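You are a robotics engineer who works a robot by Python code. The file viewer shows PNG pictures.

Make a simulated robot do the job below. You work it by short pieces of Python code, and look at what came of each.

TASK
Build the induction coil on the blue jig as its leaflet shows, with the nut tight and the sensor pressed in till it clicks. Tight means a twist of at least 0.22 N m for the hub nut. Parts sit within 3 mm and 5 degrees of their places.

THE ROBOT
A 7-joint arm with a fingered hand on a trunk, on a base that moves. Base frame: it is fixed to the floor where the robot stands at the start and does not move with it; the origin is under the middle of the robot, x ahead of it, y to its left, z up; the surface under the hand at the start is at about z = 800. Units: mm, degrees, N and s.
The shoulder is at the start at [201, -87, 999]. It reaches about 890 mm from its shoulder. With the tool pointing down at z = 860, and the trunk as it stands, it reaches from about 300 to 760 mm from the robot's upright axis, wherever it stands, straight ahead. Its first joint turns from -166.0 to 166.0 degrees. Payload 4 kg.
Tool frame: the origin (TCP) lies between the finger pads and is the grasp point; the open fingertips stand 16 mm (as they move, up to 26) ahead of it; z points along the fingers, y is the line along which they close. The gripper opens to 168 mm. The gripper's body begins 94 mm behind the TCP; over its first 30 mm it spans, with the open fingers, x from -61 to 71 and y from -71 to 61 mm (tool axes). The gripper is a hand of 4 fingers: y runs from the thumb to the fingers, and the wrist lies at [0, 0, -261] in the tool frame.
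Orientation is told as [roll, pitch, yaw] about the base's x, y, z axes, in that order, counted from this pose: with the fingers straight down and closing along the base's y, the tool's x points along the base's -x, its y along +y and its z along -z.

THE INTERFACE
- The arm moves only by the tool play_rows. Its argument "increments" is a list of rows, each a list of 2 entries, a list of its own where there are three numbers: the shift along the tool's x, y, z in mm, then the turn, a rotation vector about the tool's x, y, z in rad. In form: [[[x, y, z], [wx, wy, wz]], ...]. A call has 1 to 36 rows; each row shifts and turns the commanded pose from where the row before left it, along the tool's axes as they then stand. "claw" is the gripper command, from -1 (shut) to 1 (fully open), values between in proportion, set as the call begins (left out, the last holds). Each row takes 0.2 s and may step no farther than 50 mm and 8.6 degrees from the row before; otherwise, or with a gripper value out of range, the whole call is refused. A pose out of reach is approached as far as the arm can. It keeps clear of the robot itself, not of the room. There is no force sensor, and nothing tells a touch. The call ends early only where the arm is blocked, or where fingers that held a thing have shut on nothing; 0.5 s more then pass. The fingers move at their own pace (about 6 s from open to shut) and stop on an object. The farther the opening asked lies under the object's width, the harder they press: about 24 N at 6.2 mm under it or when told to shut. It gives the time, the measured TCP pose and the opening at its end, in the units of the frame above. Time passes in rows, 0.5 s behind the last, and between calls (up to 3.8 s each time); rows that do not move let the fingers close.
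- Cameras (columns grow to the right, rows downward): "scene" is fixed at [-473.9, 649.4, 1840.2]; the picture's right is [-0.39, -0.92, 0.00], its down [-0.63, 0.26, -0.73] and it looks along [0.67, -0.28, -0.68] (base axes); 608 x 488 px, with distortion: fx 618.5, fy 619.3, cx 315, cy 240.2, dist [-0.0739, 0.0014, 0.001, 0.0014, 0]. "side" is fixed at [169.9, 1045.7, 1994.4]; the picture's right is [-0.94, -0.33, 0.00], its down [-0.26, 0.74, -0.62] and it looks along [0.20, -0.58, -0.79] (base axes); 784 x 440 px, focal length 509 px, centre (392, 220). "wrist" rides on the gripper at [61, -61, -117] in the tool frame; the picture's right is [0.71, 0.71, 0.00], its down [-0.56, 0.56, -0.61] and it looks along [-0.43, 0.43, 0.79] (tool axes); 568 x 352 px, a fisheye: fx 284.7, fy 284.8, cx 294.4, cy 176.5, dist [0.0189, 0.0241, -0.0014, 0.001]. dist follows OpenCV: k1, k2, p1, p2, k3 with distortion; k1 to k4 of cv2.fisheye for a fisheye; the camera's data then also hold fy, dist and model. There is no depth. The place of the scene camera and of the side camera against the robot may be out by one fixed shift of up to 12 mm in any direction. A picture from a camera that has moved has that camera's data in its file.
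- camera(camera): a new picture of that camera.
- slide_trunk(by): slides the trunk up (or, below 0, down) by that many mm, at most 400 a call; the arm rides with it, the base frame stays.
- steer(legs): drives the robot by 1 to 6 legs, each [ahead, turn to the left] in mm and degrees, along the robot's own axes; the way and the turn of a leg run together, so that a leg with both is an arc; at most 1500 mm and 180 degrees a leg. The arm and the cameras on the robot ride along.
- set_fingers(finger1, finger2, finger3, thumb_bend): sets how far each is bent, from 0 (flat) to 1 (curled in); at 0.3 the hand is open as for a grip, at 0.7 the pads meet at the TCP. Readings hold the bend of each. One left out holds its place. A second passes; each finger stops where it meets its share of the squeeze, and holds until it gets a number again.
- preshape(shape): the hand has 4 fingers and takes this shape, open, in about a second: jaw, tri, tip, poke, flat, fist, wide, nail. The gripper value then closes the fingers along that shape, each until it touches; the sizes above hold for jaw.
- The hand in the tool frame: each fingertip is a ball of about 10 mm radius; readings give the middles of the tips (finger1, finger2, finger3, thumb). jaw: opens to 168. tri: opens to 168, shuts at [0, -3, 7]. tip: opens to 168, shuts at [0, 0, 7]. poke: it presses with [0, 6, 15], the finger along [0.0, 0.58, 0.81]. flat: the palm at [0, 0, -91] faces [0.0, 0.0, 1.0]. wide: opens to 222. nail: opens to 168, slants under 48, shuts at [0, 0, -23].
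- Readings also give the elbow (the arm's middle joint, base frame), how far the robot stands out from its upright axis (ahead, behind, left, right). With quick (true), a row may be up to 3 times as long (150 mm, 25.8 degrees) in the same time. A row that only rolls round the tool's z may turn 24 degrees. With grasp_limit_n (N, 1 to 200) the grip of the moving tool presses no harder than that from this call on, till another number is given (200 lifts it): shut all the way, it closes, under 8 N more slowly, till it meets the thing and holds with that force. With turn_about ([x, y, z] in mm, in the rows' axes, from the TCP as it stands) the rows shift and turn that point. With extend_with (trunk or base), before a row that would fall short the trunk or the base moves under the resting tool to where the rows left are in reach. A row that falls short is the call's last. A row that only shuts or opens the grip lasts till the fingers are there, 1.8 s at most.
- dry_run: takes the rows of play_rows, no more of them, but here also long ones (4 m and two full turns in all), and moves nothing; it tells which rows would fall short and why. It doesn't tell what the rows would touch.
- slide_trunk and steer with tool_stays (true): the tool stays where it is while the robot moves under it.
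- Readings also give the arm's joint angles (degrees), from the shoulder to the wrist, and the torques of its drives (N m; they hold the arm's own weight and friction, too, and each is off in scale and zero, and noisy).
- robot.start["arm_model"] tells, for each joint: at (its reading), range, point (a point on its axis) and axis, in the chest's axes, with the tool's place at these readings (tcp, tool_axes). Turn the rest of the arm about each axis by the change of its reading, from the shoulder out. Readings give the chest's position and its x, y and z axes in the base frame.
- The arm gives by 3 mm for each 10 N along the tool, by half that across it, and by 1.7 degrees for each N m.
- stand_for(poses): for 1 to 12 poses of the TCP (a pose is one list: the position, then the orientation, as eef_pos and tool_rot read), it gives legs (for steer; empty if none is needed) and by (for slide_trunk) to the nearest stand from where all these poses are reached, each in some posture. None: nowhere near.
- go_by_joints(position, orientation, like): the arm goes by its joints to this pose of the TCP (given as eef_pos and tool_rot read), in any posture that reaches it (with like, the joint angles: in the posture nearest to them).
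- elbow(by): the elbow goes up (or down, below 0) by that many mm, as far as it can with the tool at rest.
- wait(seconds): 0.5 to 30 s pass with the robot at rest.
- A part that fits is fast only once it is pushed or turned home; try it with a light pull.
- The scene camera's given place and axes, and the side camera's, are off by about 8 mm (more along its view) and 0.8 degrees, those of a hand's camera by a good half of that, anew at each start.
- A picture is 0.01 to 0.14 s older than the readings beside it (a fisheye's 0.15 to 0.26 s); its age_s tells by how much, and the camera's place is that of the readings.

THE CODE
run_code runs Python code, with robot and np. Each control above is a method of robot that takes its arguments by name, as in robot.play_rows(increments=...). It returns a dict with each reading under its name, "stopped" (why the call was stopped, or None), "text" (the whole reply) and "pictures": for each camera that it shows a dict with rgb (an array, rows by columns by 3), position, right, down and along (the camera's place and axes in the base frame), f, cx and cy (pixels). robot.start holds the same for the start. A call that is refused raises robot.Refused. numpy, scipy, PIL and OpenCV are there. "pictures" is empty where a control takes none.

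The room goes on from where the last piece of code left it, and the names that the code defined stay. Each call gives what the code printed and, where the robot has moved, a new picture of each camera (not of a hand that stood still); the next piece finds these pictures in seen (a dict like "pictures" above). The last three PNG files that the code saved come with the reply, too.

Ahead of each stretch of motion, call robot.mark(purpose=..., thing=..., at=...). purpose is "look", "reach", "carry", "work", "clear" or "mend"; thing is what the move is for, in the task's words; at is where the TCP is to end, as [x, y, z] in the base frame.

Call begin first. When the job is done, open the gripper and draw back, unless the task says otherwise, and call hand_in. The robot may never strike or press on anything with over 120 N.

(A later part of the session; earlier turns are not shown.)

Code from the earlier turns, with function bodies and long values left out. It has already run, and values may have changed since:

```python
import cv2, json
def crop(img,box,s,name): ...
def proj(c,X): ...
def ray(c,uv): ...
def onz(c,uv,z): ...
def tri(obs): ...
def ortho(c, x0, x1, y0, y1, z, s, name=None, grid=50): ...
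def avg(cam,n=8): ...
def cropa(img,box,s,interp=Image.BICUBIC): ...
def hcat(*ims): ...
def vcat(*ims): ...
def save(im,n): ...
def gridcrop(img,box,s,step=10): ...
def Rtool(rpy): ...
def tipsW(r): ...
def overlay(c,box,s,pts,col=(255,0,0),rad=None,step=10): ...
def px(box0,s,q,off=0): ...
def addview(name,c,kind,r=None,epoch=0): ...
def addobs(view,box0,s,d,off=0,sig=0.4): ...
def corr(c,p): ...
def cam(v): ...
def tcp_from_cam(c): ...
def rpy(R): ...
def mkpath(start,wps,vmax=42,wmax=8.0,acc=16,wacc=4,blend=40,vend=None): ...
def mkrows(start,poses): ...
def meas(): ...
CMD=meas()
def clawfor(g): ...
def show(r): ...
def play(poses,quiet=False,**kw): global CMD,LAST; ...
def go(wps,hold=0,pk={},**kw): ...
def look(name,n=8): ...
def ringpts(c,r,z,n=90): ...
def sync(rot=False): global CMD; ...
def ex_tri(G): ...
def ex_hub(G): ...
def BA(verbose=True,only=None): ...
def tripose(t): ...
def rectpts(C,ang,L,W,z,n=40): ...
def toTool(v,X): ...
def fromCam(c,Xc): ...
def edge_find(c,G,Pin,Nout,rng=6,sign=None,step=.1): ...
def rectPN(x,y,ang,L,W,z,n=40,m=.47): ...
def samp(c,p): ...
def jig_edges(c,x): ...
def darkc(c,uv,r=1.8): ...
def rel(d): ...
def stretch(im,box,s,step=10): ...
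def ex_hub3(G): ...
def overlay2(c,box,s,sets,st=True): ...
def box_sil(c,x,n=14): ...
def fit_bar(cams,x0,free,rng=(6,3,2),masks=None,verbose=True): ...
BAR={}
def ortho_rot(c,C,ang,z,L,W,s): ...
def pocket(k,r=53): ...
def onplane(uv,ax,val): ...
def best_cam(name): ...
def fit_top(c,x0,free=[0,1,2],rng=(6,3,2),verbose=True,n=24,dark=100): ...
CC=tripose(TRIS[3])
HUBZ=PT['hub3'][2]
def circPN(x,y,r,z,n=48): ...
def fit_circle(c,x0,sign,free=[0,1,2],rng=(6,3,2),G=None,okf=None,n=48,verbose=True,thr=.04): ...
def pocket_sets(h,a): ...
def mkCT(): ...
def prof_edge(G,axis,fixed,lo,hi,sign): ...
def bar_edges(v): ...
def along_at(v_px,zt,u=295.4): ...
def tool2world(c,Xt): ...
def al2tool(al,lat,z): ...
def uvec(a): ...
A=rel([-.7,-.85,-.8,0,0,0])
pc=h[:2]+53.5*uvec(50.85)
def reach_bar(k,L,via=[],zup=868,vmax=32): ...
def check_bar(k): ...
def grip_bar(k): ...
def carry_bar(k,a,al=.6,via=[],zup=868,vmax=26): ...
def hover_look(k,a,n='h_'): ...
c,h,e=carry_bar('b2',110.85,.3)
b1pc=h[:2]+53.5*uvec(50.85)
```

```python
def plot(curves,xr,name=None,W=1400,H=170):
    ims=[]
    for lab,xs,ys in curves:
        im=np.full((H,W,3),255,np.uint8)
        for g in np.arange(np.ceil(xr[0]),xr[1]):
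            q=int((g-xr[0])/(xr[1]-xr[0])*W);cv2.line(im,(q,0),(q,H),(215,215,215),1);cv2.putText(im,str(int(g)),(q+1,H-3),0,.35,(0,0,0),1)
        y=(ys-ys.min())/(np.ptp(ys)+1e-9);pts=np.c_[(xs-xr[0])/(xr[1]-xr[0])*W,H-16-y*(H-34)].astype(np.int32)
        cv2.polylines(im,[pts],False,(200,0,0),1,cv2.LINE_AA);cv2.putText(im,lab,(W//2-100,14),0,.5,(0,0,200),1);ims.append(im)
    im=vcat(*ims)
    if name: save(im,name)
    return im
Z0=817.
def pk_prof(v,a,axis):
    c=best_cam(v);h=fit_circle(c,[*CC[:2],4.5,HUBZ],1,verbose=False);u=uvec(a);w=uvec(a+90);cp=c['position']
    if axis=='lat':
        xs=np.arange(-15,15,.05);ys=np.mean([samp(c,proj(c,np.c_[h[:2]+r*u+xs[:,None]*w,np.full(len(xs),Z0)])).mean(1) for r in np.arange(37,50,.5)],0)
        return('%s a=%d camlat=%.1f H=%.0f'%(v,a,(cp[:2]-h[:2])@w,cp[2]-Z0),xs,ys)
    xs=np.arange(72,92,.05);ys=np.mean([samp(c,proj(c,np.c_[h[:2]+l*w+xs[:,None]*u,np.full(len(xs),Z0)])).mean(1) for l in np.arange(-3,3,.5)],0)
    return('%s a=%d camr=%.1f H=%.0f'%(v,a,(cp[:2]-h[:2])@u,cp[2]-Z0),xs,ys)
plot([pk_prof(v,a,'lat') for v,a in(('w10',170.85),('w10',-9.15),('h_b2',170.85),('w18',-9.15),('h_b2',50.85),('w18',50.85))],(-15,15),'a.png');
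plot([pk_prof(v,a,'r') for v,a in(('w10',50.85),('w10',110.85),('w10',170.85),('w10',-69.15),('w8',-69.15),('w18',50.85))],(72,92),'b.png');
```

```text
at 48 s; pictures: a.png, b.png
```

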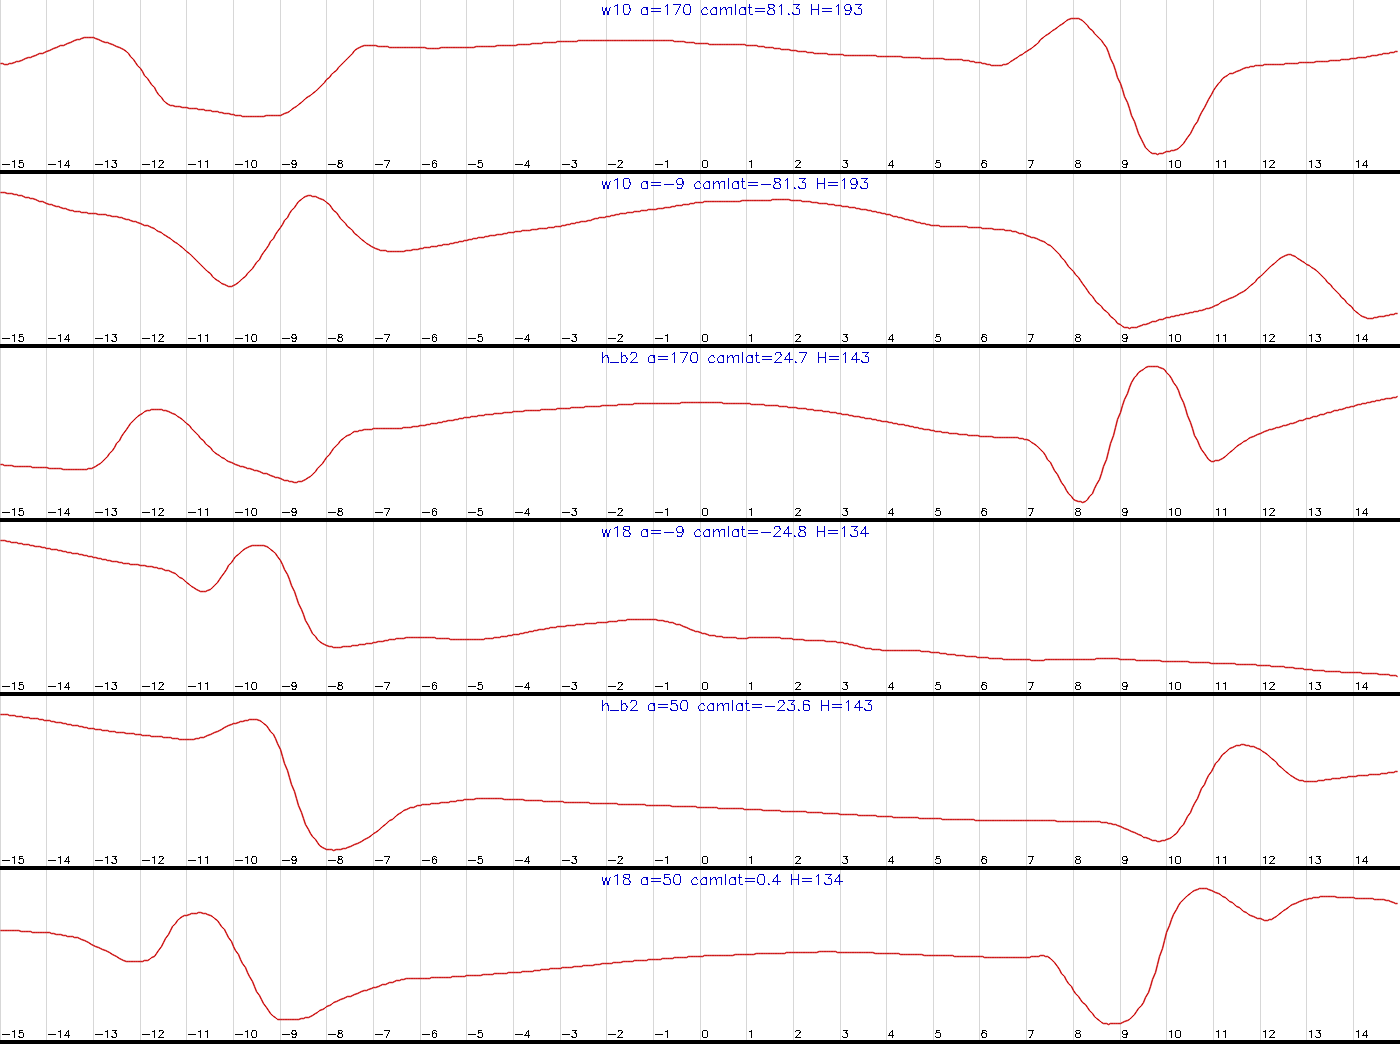

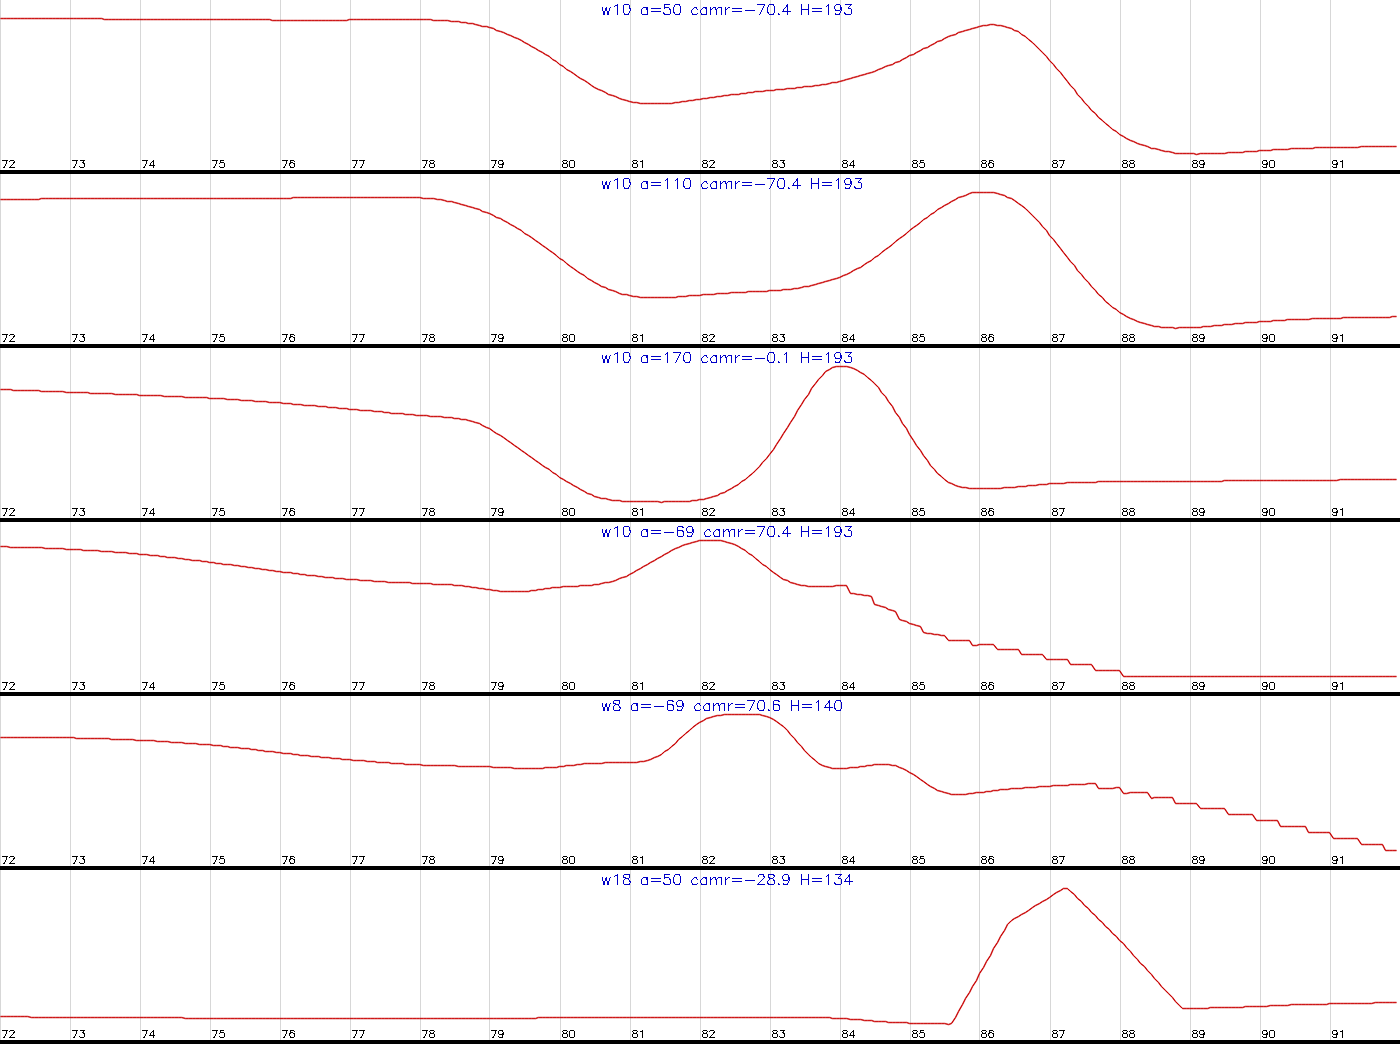

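```python
def inhand(nt,ft,uc):
    A=along_at(nt,14.2,uc);B=along_at(ft,14.2,uc);print('in hand: along %.2f lat %.2f len %.2f'%((A[0]+B[0])/2,A[1],B[0]-A[0]));return al2tool((A[0]+B[0])/2,A[1],14.2)
def pocket_sets(h,a):
    pc=h[:2]+53*uvec(a)
    return [rectpts(pc,a,52.8,15.8,817.8,14),rectpts(pc,a,57.6,20.6,822.3,14),ringpts(h,85,817.8,200)]
def lower_bar(k,a,c,h,Bt,zgoal=838.0):
    d=h[:2]+53*uvec(a)-tool2world(c,Bt)[:2];print('corr',d.round(2))
    dy=-(meas()[5]-CMD[5]+180)%360-180;dy=float(np.clip(((a-45-meas()[5])+180)%360-180,-.4,.4))
    A=rel([d[0],d[1],-2,0,0,dy*.7]);B=A.copy();B[2]=CMD[2]+zgoal-c['tcp'][2]
    r=go([A,B],pk=dict(vmax=3,acc=3,blend=1),hold=3,quiet=True);print(r['joint torques'])
    c,h,e=hover_look(k,a,'l_');d=h[:2]+53*uvec(a)-tool2world(c,Bt)[:2];print('left over: along %.2f left %.2f'%(d@uvec(a),d@uvec(a+90)));return d
def release_bar(k,a):
    robot.mark(purpose='clear',thing='ferrite bar',at=CMD[:3].tolist())
    r=play([CMD]*3,claw=clawfor(42),quiet=True)
    look('r_'+k);c=best_cam('r_'+k);h=fit_circle(c,[*CC[:2],4.5,HUBZ],1);print(c['tcp']);e=bar_edges('r_'+k)
    X=onz(c,[(295,e[1]),(295,e[2])],823.7);print('ends r',((X[:,:2]-h[:2])@uvec(a)).round(2))
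    save(overlay2(c,(200,30,390,230),6,[rectpts(h[:2]+53*uvec(a),a,52,15,823.7,10)]),'b.png')
Bt=inhand(102.5,185.95,294.9)
d=lower_bar('b2',110.85,c,h,Bt)
if np.linalg.norm(d)<1.0: release_bar('b2',110.85)
```

```text
in hand: along -0.63 lat 0.60 len 52.59
corr [0.57 0.24]
cmd [398.8 348.2 837.2   0.    0.   66.1] meas-cmd [-0.04  0.42  1.72 -0.16  0.11 -0.09]
[-0.33, -0.4, -10.14, -4.18, -0.09, -0.17, -0.04]
circle [416.79 297.28   4.46 843.49] mad 0.09 48 of 48
[398.65 348.01 838.61]
l_b2 [[97.85, 0.71], [102.45, 0.23], [185.8, 0.61], [273.75, 0.14], [313.85, 0.33]]
left over: along -0.19 left 0.52
cmd [398.8 348.2 837.2   0.    0.   66.1] meas-cmd [-0.85 -1.14  0.79 -0.13  0.16  0.07]
circle [417.63 296.64   4.48 843.49] mad 0.10 48 of 48
[399.2494219  347.47699628 837.14574485]
r_b2 [[99.45, 0.49], [103.6, 0.29], [187.15, 0.48], [276.55, 0.09], [313.95, 0.22]]
ends r [27.37 79.87]
at 51 s; pictures: scene, wrist, side, a.png, b.png
```

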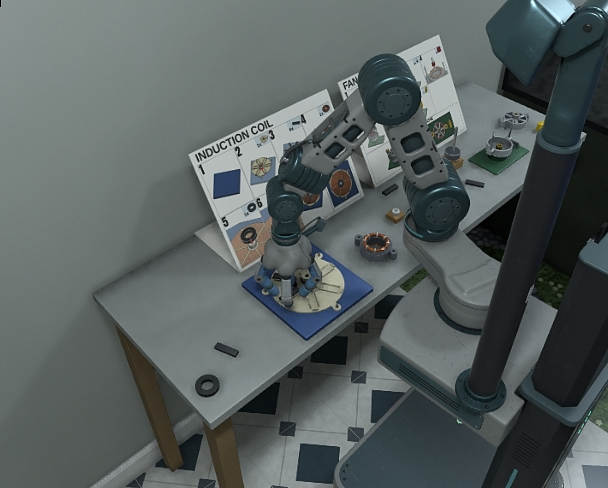

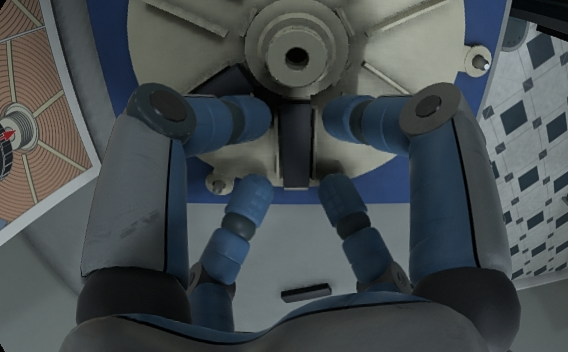

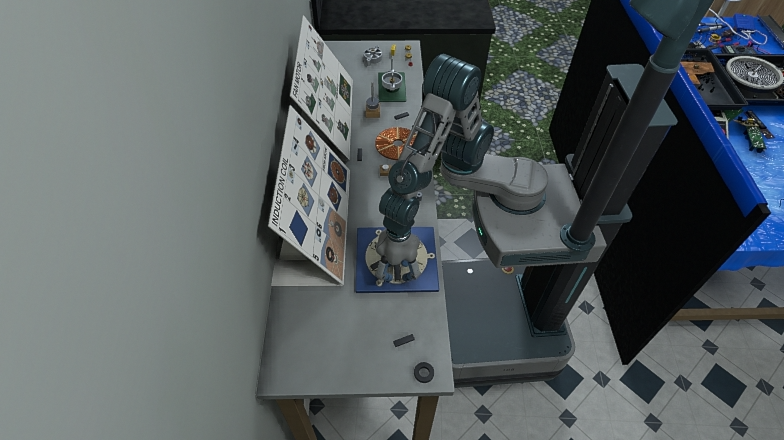

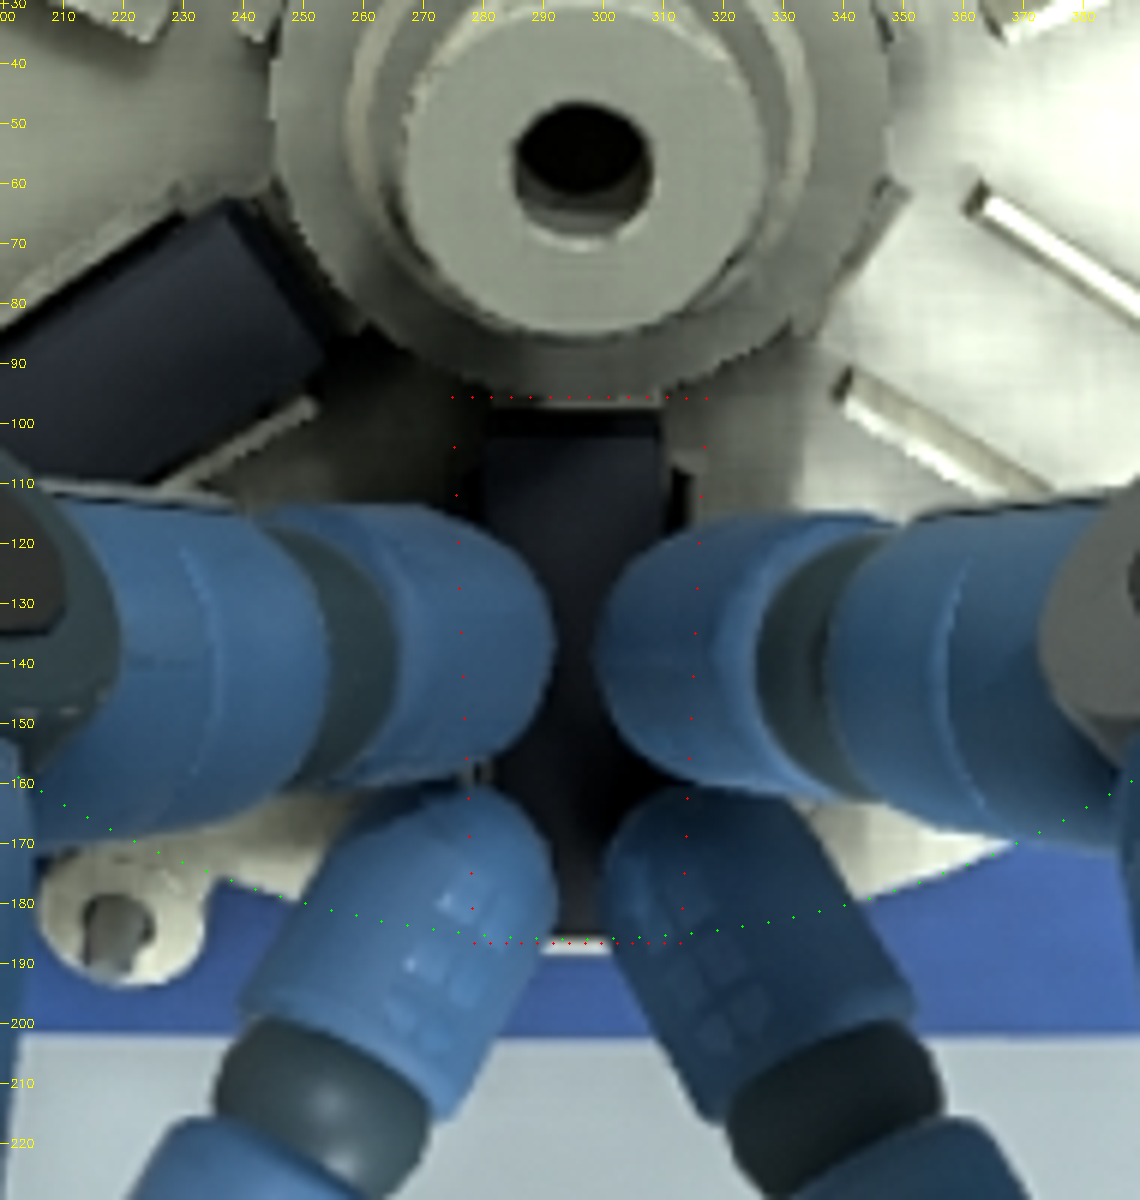

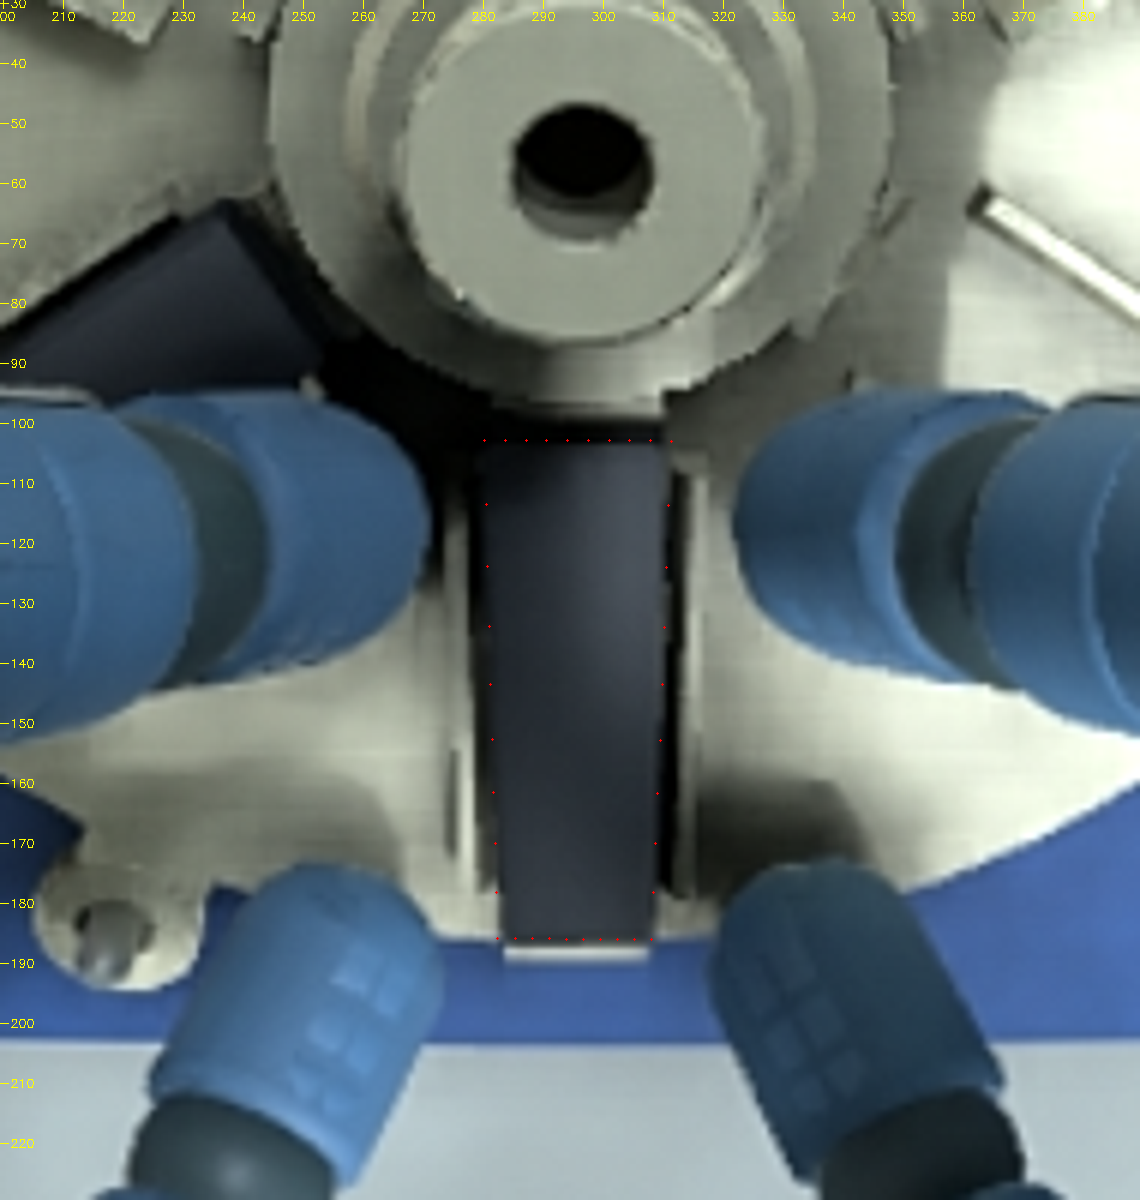

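```python
for k in BAR: BAR[k][5:7]=[805.7,6]
x=reach_bar('b3',41.9)
```

```text
{'time_s': 54.7, 'stopped': None, 'eef_pos': [321.8, 521.0, 817.7], 'tool_rot': [0.1, -0.2, -3.2], 'finger_gap': 42.3, 'bend': [0.6, 0.6, 0.6, 0.6], 'fingertips': [[29.6, -0.1, 6.5], [-0.2, 29.9, 7.0], [-31.1, 0.1, 5.9], [0.5, -30.2, 7.0]], 'joint angles': [-7.3, -54.7, 34.5, 105.6, 0.2, 39.9, -0.8], 'joint torques': [0.21, -0.38, -14.56, -4.53, 0.03, -0.01, -0.02], 'trunk travel left (down, up)': [-563.0, 27.0]}
cmd [321.2 520.6 816.8   0.    0.   -3.1] meas-cmd [ 0.94  0.52  0.66  0.02 -0.13 -0.12]
bar [321.79 520.27  41.75  52.    15.   805.7    6.  ] mad 0.19 [24, 24, 18, 1]
tcp [322.  521.2 817.3] bar along -0.77 left -0.55
g_b3 [[100.25, 0.53], [104.75, 0.31], [188.55, 0.5], [275.75, 0.14], [307.1, 0.05]]
at 55 s; pictures: scene, wrist, side, a.png
```

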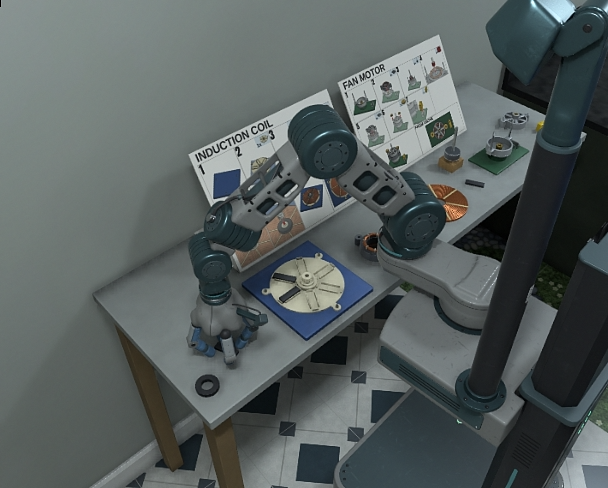

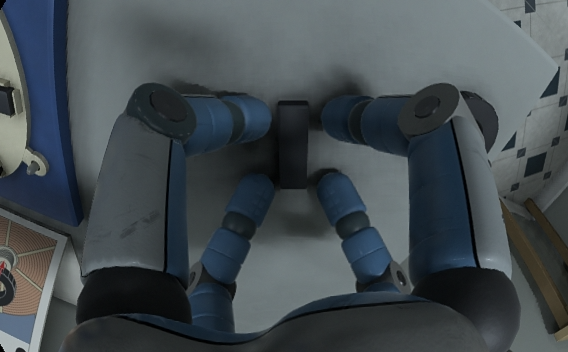

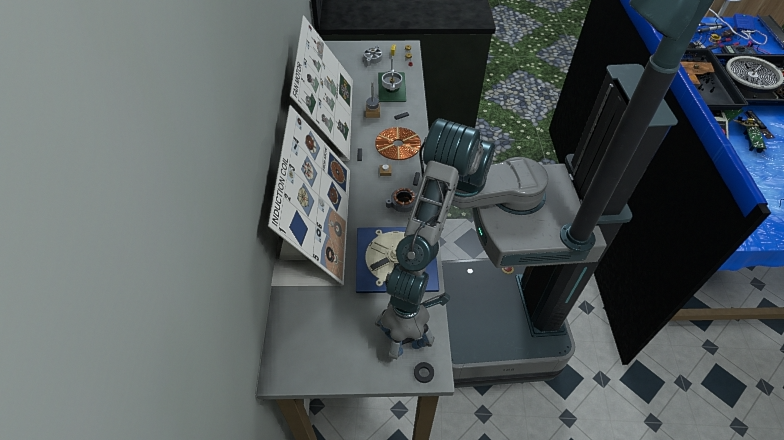

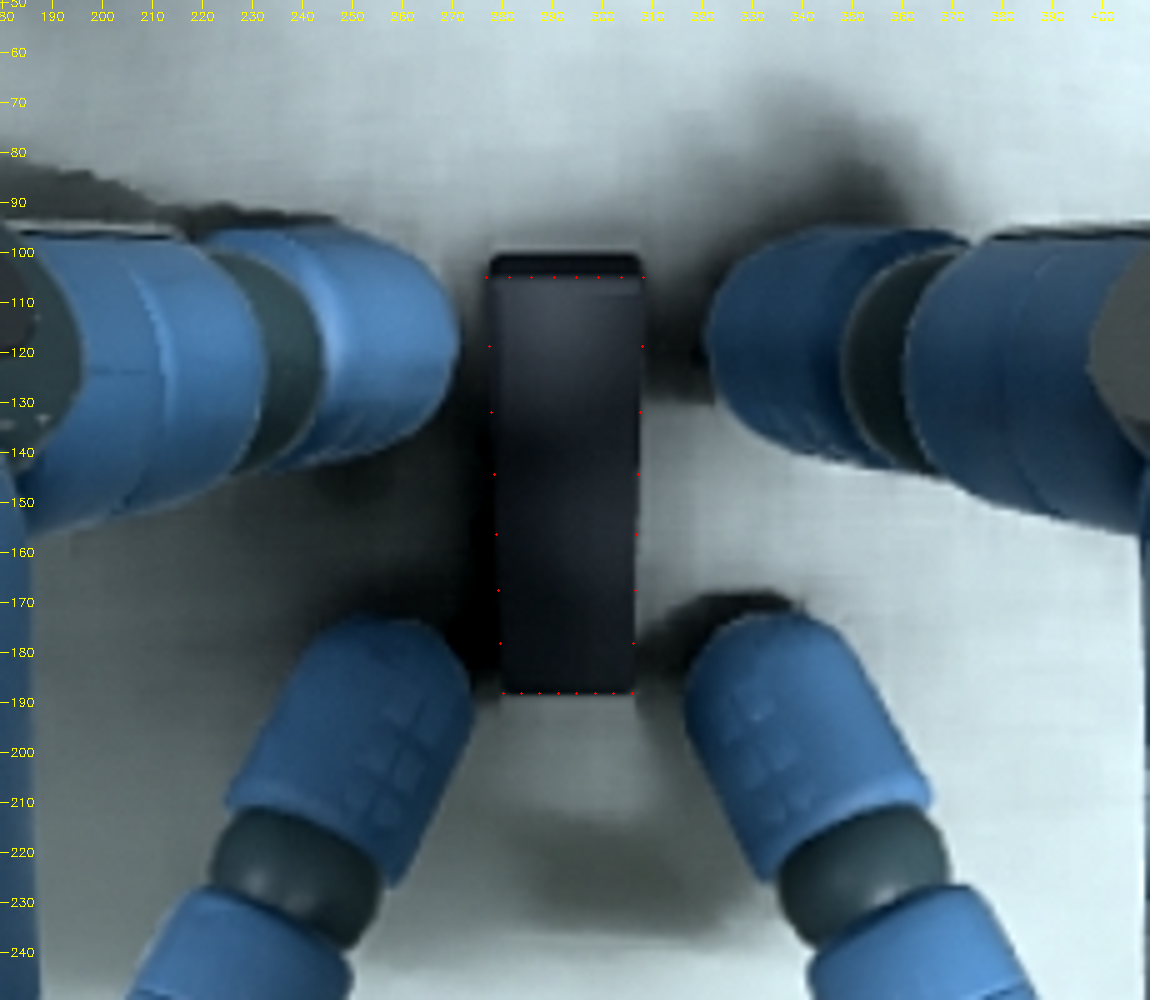

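```python
def carry_bar(k,a,L,al=-.5,via=[],zup=868,vmax=26):
    p=CC[:2]+53*uvec(a)-al*uvec(L)-.7*uvec(L+90)+[-.7,-.1]
    robot.mark(purpose='carry',thing='ferrite bar',at=[float(p[0]),float(p[1]),838])
    s=CMD.copy();pre=[s+[0,0,z,0,0,0] for z in(2.5,8,16)];up=s.copy();up[2]=zup
    ps=mkpath(pre[-1],([up] if not via else via)+[[p[0],p[1],zup,0,0,L-45],[p[0],p[1],845,0,0,L-45]],vmax=vmax,acc=12,blend=20,vend=3)
    r=play(pre+list(ps)+[ps[-1]]*3)
    return hover_look(k,a)
def find_carrier(c,verbose=True):
    h=fit_circle(c,[*CC[:2],4.5,HUBZ],1,verbose=verbose,rng=(4,3,2))
    im=np.asarray(c['rgb'],float)
    rim=fit_circle(c,[*CC[:2],85,817.8],-1,G=im[...,0]/100,n=180,okf=lambda a,b,P,N:(b[:,2]>1.5*b[:,0])&(a[:,0]>a[:,2])&(((c['position']-P)*N).sum(1)<5),verbose=verbose)
    return h,rim
def hover_look(k,a,n='h_'):
    look(n+k);c=best_cam(n+k);h,rim=find_carrier(c);print(c['tcp'].round(2));e=bar_edges(n+k)
    if uvec(a)@uvec(CMD[5]+45)<0: h=(h+rim)/2
    save(overlay2(c,(200,50,390,250),6,pocket_sets(h,a)[1:]),'a.png');return c,h,e
for v in('w10','w16','w18','h_b2','r_b2'): print(v);find_carrier(best_cam(v))
grip_bar('b3')
c,h,e=carry_bar('b3',170.85,-9.15)
```

```text
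w10
circle [418.36 297.44   4.39 843.49] mad 0.09 48 of 48
circle [418.43 297.4   84.78 817.8 ] mad 0.10 134 of 180
w16
circle [418.3  297.71   4.56 843.49] mad 0.11 48 of 48
circle [418.16 297.77  85.18 817.8 ] mad 0.10 41 of 180
w18
circle [418.29 298.4    4.54 843.49] mad 0.10 48 of 48
circle [418.5  298.75  84.76 817.8 ] mad 0.10 41 of 180
h_b2
circle [417.23 296.68   4.45 843.49] mad 0.10 48 of 48
circle [417.38 296.83  84.66 817.8 ] mad 0.09 42 of 180
r_b2
circle [417.63 296.64   4.48 843.49] mad 0.10 48 of 48
circle [417.65 296.64  84.63 817.8 ] mad 0.09 44 of 180
cmd [321.2 520.6 817.4   0.    0.   -3.1] meas-cmd [ 0.11  0.89  1.57  0.1  -0.07 -0.11]
22.0 [[15.7, -0.5, 4.7], [0.2, 15.5, 4.7], [-17.1, -0.5, 4.7], [0.1, -16.0, 5.8]]
{'time_s': 60.3, 'stopped': None, 'eef_pos': [366.4, 304.6, 848.6], 'tool_rot': [0.0, -0.2, -54.0], 'finger_gap': 20.8, 'bend': [0.67, 0.68, 0.67, 0.65], 'fingertips': [[15.7, -0.5, 4.7], [0.2, 15.5, 4.7], [-17.1, -0.5, 4.7], [0.1, -16.0, 5.8]], 'joint angles': [22.0, -77.4, 8.9, 139.2, 0.3, 32.0, 43.4], 'joint torques': [0.05, -0.35, -8.57, -4.21, 0.01, 0.02, -0.05], 'trunk travel left (down, up)': [-563.0, 27.0]}
cmd [365.6 305.5 845.    0.    0.  -54.2] meas-cmd [ 0.81  0.28  2.21 -0.04 -0.24  0.14]
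circle [420.14 297.95   4.33 843.49] mad 0.11 48 of 48
circle [419.76 297.85  85.35 817.8 ] mad 0.08 26 of 180
[366.46 305.33 847.61]
h_b3 [[99.15, 0.4], [103.65, 0.27], [186.55, 0.53], [278.65, 0.51], [314.4, 0.2]]
at 60 s; pictures: scene, wrist, side, a.png
```

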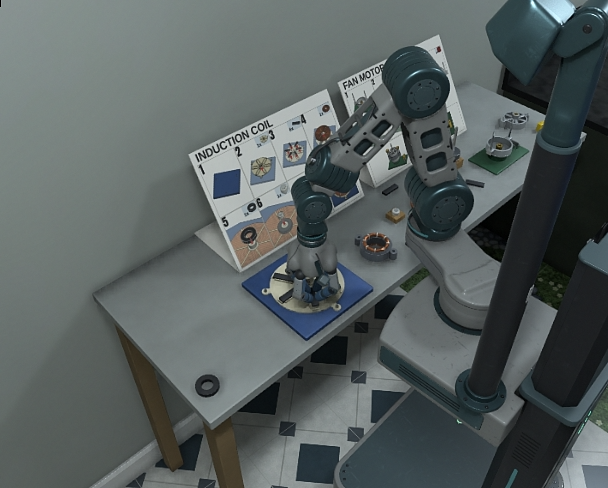

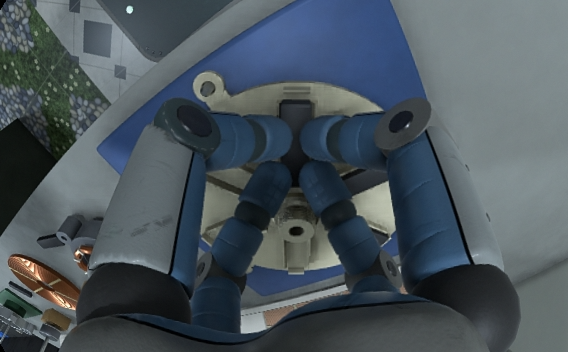

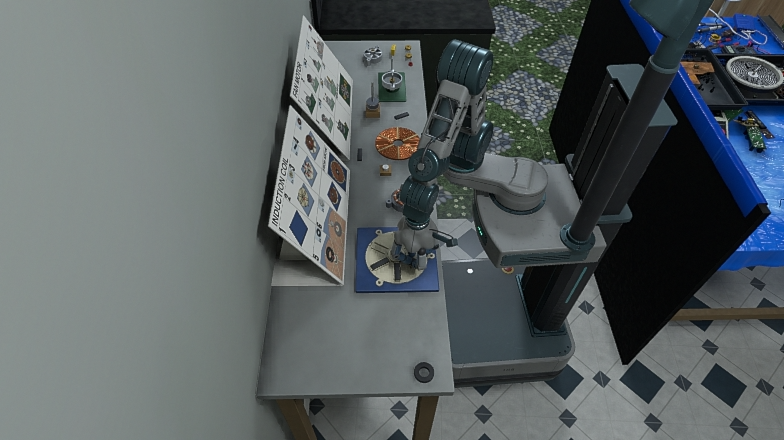

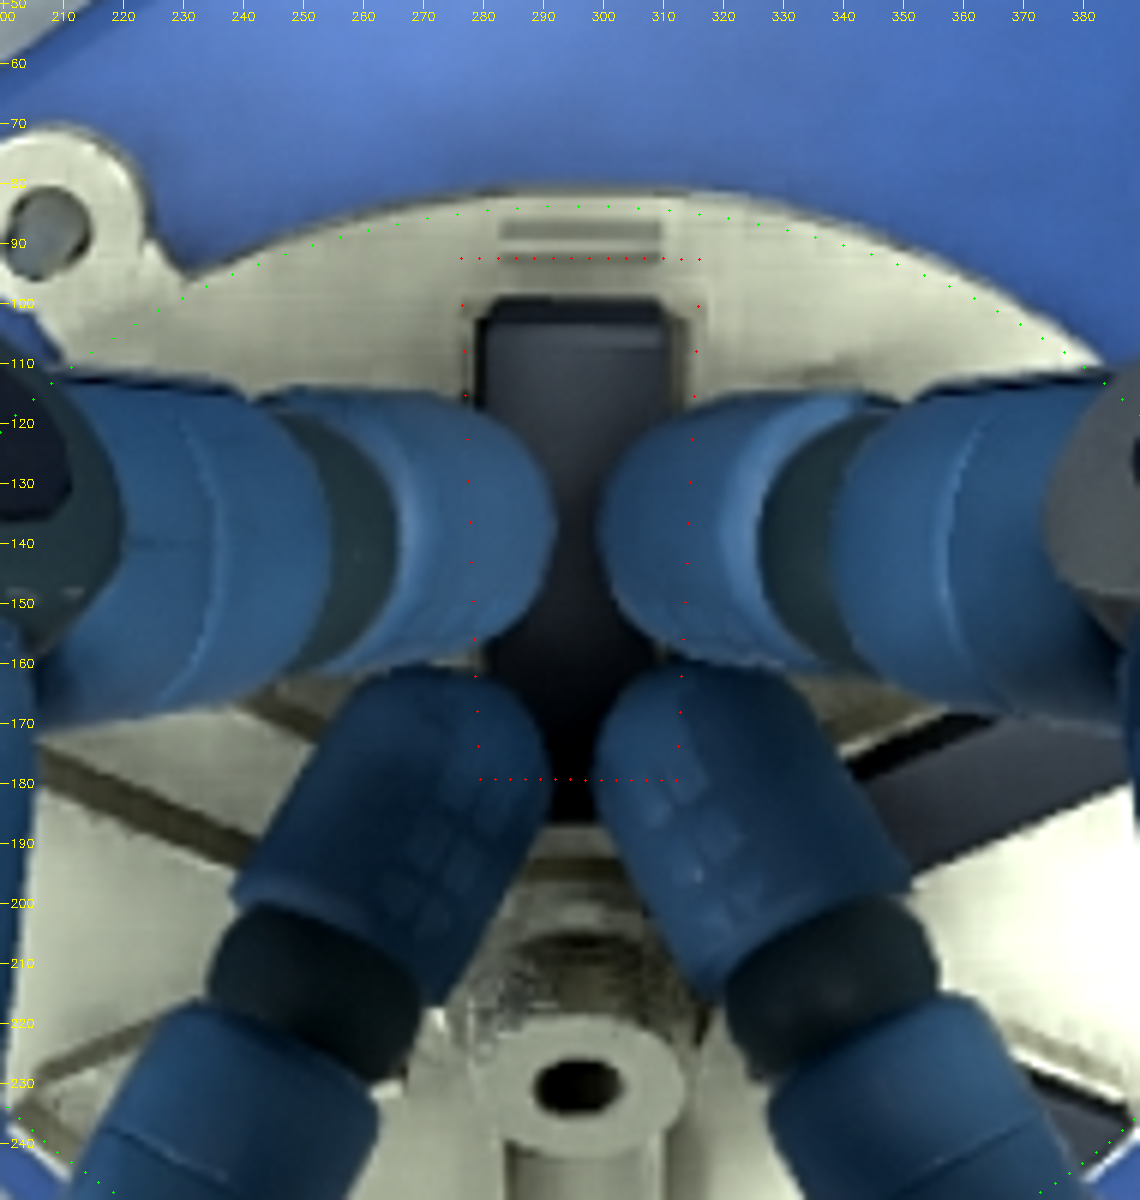

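```python
def fix_height(c,a,vwall):
    """inward look: shift the camera in z till the hub and the near end wall agree"""
    c=dict(c)
    for i in range(3):
        h=fit_circle(c,[*CC[:2],4.5,HUBZ],1,verbose=False,rng=(4,3,2))
        rw=(onz(c,(296,vwall),822.3)[0,:2]-h[:2])@uvec(a);dz=(rw-81.8)/.8
        c['position']=c['position']-[0,0,dz];c['tcp']=c['tcp']-[0,0,dz]
    h=fit_circle(c,[*CC[:2],4.5,HUBZ],1,rng=(4,3,2));print('tcp',c['tcp']);return c,h
c,h=fix_height(c,170.85,90.5)
Bt=inhand(103.65,186.55,295.3)
d=lower_bar('b3',-9.15,c,h+np.r_[106*uvec(170.85),0,0],Bt) if False else None
def lower_bar(k,a,c,h,Bt,zgoal=838.0):
    d=h[:2]+53*uvec(a)-tool2world(c,Bt)[:2];print('corr',d.round(2))
    A=rel([d[0],d[1],-2,0,0,0]);B=A.copy();B[2]=CMD[2]+zgoal-c['tcp'][2]
    r=go([A,B],pk=dict(vmax=3,acc=3,blend=1),hold=3,quiet=True);print(r['joint torques'])
    c,h,e=hover_look(k,a,'l_');d=h[:2]+53*uvec(a)-tool2world(c,Bt)[:2];print('left over: outward %.2f left %.2f'%(d@uvec(a),d@uvec(a+90)));return d
d=lower_bar('b3',170.85,c,h,Bt)
```

```text
circle [418.18 298.26   4.26 843.49] mad 0.19 48 of 48
tcp [366.46124971 305.32871633 845.88177787]
in hand: along -0.09 lat 0.79 len 52.44
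corr [-0.67  0.62]
cmd [364.9 306.1 837.1   0.    0.  -54.2] meas-cmd [ 0.83  0.2   1.75 -0.05 -0.2   0.21]
[-0.02, -0.36, -8.92, -4.14, 0.0, -0.1, -0.02]
circle [418.29 298.11   4.26 843.49] mad 0.09 48 of 48
circle [419.53 298.23  83.41 817.8 ] mad 0.11 27 of 180
[365.84 305.85 838.43]
l_b3 [[99.1, 0.83], [103.6, 0.41], [186.45, 0.59], [273.9, 0.11], [311.35, 0.26]]
left over: outward -0.68 left -0.11
at 62 s; pictures: scene, wrist, side, a.png
```

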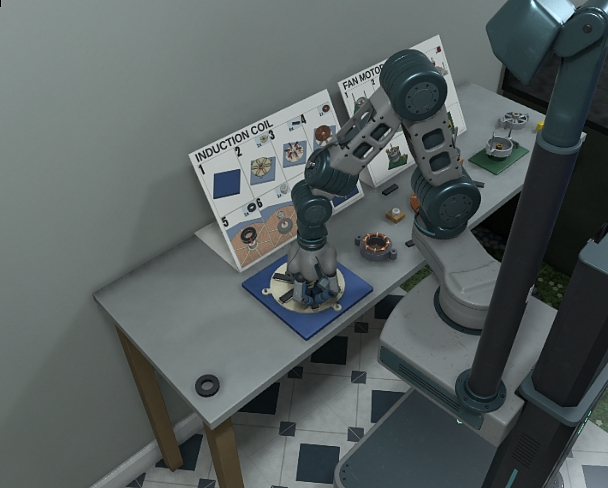

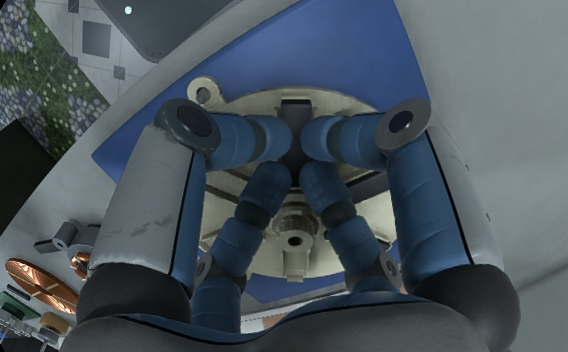

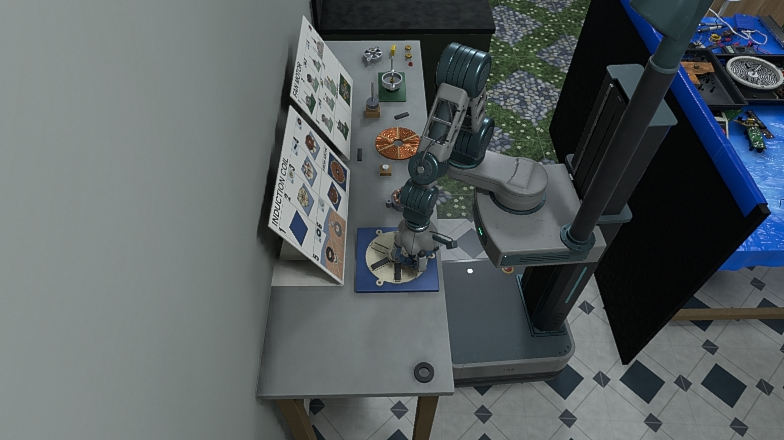

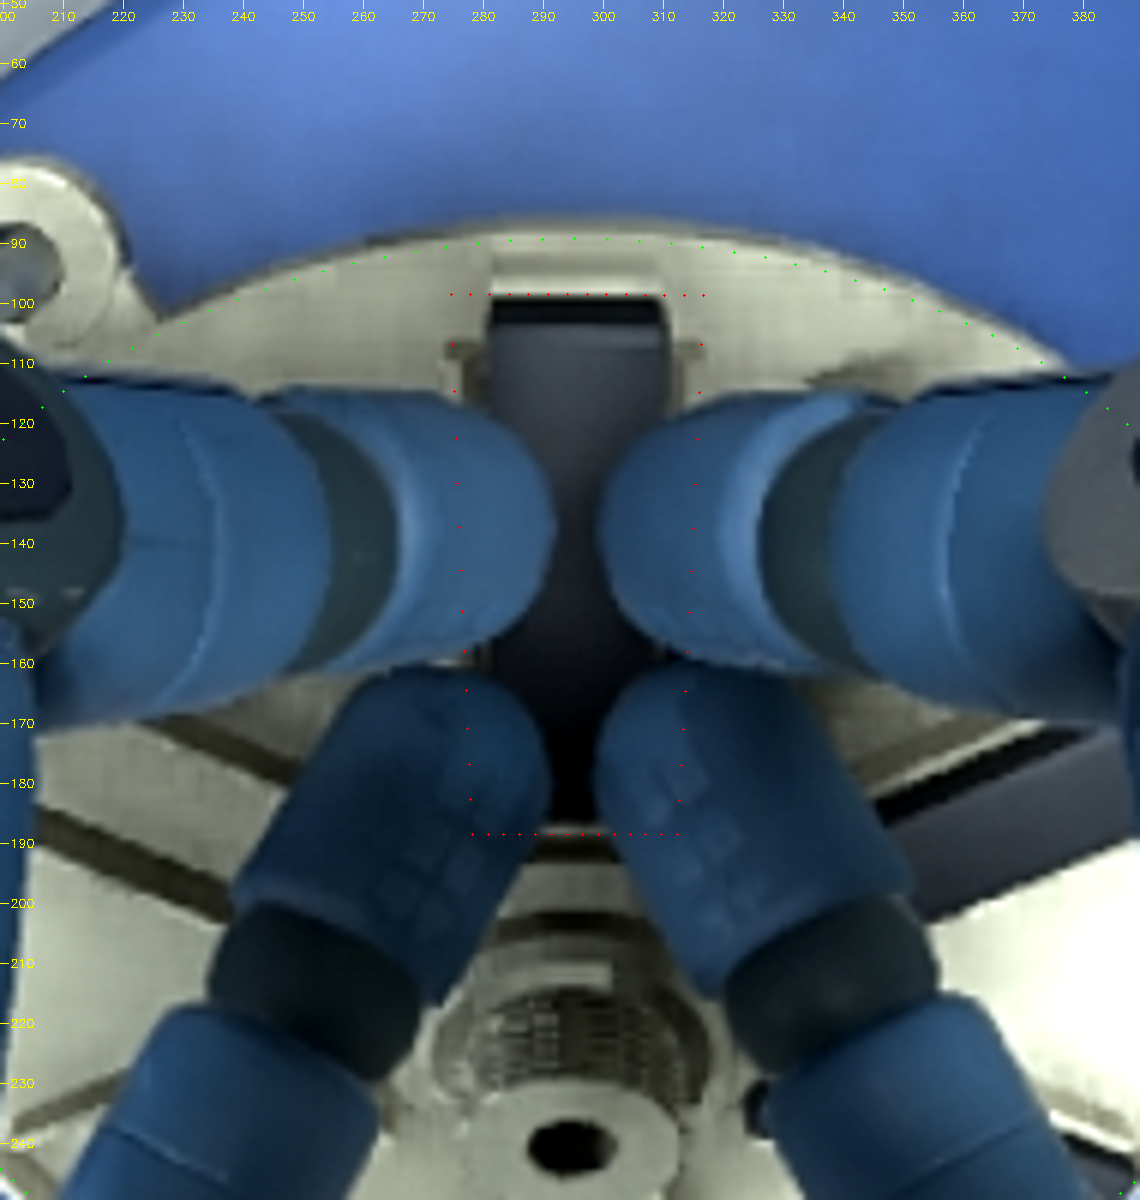

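```python
release_bar('b3',170.85)
b=BAR['b5'];L=b[2]-180;up=CMD.copy();up[2]=882
ps=mkpath(CMD,[up,[b[0],b[1],874,0,0,L-45],[b[0],b[1],816.8,0,0,L-45]],vmax=32,acc=9,blend=20,vend=3)
print(robot.dry_run(increments=mkrows(CMD,ps))['text'])
```

```text
cmd [364.9 306.1 837.1   0.    0.  -54.2] meas-cmd [ 0.89  0.22  1.58 -0.02 -0.21  0.2 ]
circle [418.16 297.97   4.14 843.49] mad 0.10 48 of 48
[365.91791334 305.90951771 838.30093208]
r_b3 [[99.15, 0.84], [103.6, 0.46], [193.35, 0.29], [280.25, 0.17], [311.3, 0.17]]
ends r [78.99 20.92]
every row is in reach
fingertips at the last pose, as now bent (base frame): [[476.0, 15.0, 812.0], [482.0, -27.0, 812.0], [439.0, -32.0, 812.0], [434.0, 10.0, 811.0]]
at 63 s; pictures: scene, wrist, side, b.png
```

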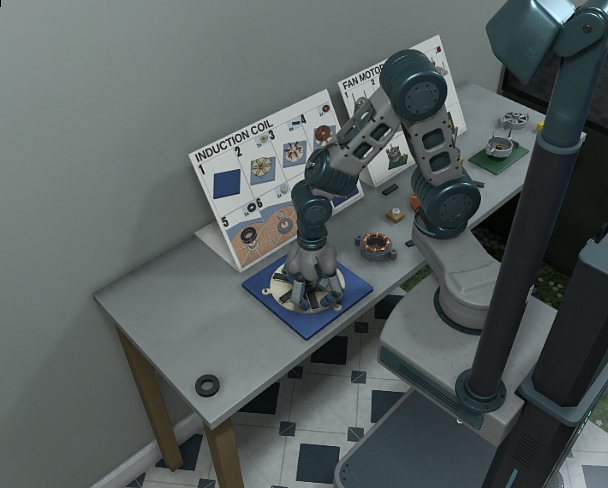

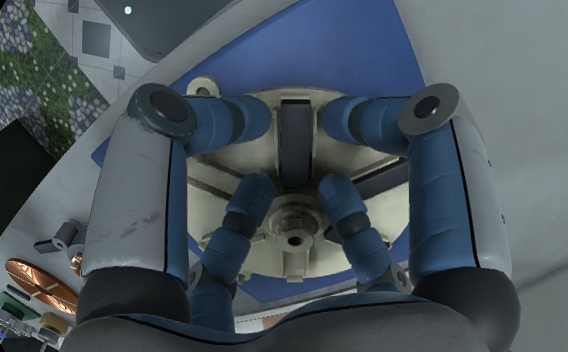

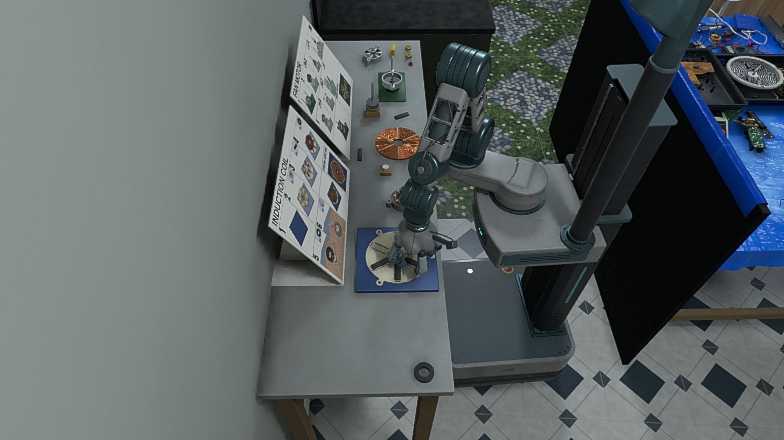

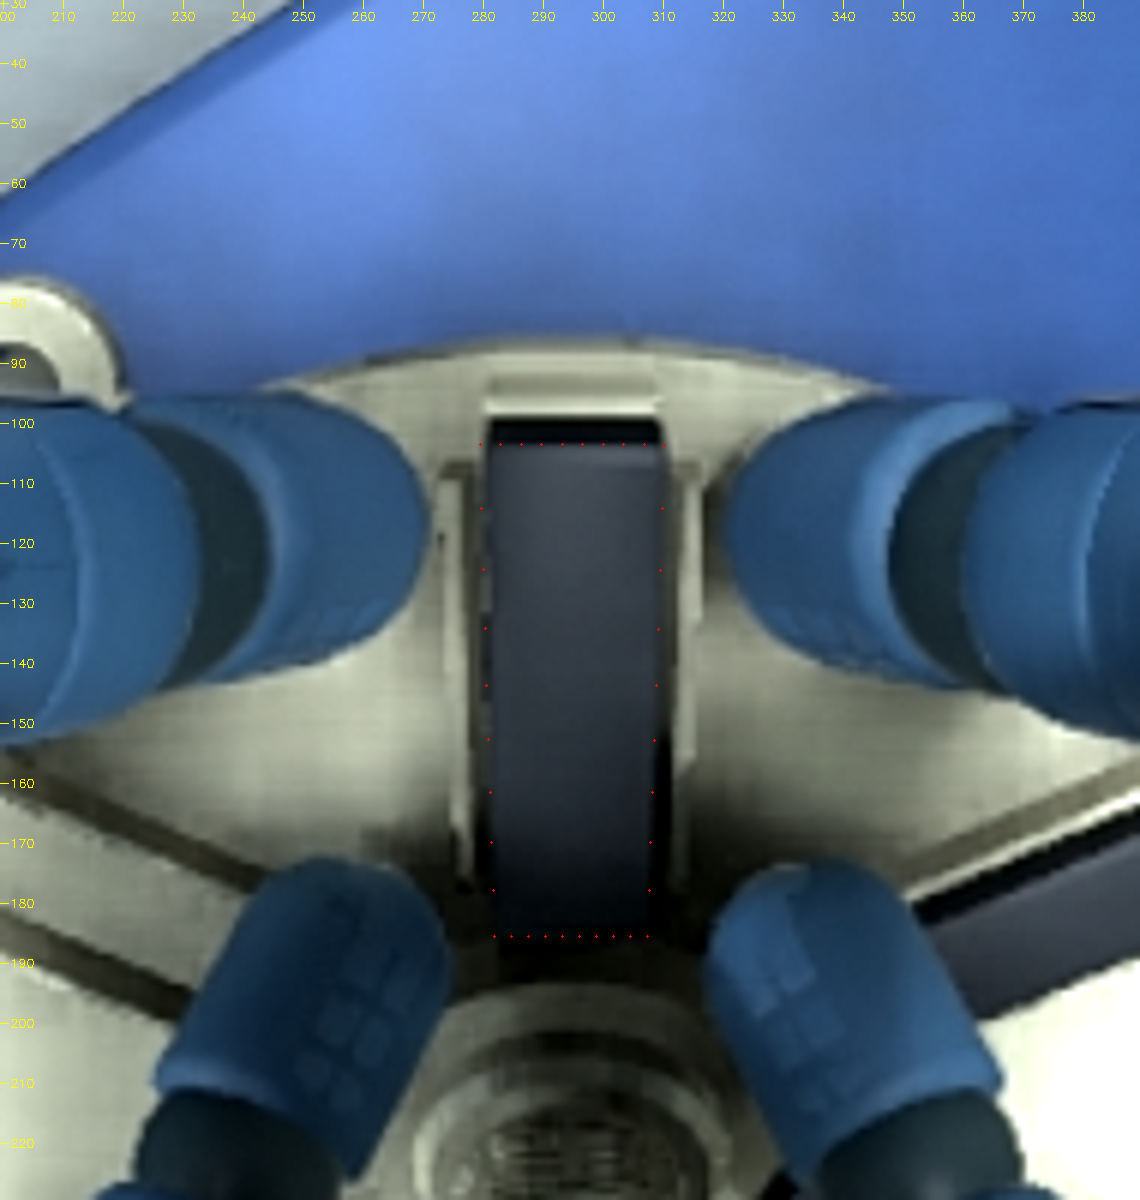

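```python
BAR['b5'][2]-=180
x=reach_bar('b5',BAR['b5'][2],zup=884,via=[[445,150,884,0,0,-92]])
```

```text
{'time_s': 67.5, 'stopped': None, 'eef_pos': [457.3, -8.2, 817.7], 'tool_rot': [0.1, 0.0, -128.0], 'finger_gap': 41.9, 'bend': [0.6, 0.6, 0.6, 0.6], 'fingertips': [[30.2, 0.0, 6.7], [0.4, 31.4, 5.7], [-30.1, -0.2, 5.2], [0.2, -29.7, 7.2]], 'joint angles': [91.3, -89.6, 15.0, 139.1, 0.1, 25.6, 60.5], 'joint torques': [0.56, -0.43, -9.27, -3.25, 0.05, -0.01, -0.02], 'trunk travel left (down, up)': [-563.0, 27.0]}
cmd [ 457.2   -8.   816.8    0.     0.  -128.1] meas-cmd [1.76 1.74 0.46 0.07 0.2  0.04]
bar [459.23  -8.08 -82.9   52.    15.   805.7    6.  ] mad 0.20 [24, 24, 22, 23]
tcp [458.2  -7.1 817.2] bar along 1.10 left 0.95
g_b5 [[103.6, 0.51], [108.4, 0.41], [191.1, 0.29], [280.2, 0.27], [310.5, 0.22]]
at 68 s; pictures: scene, wrist, side, a.png
```

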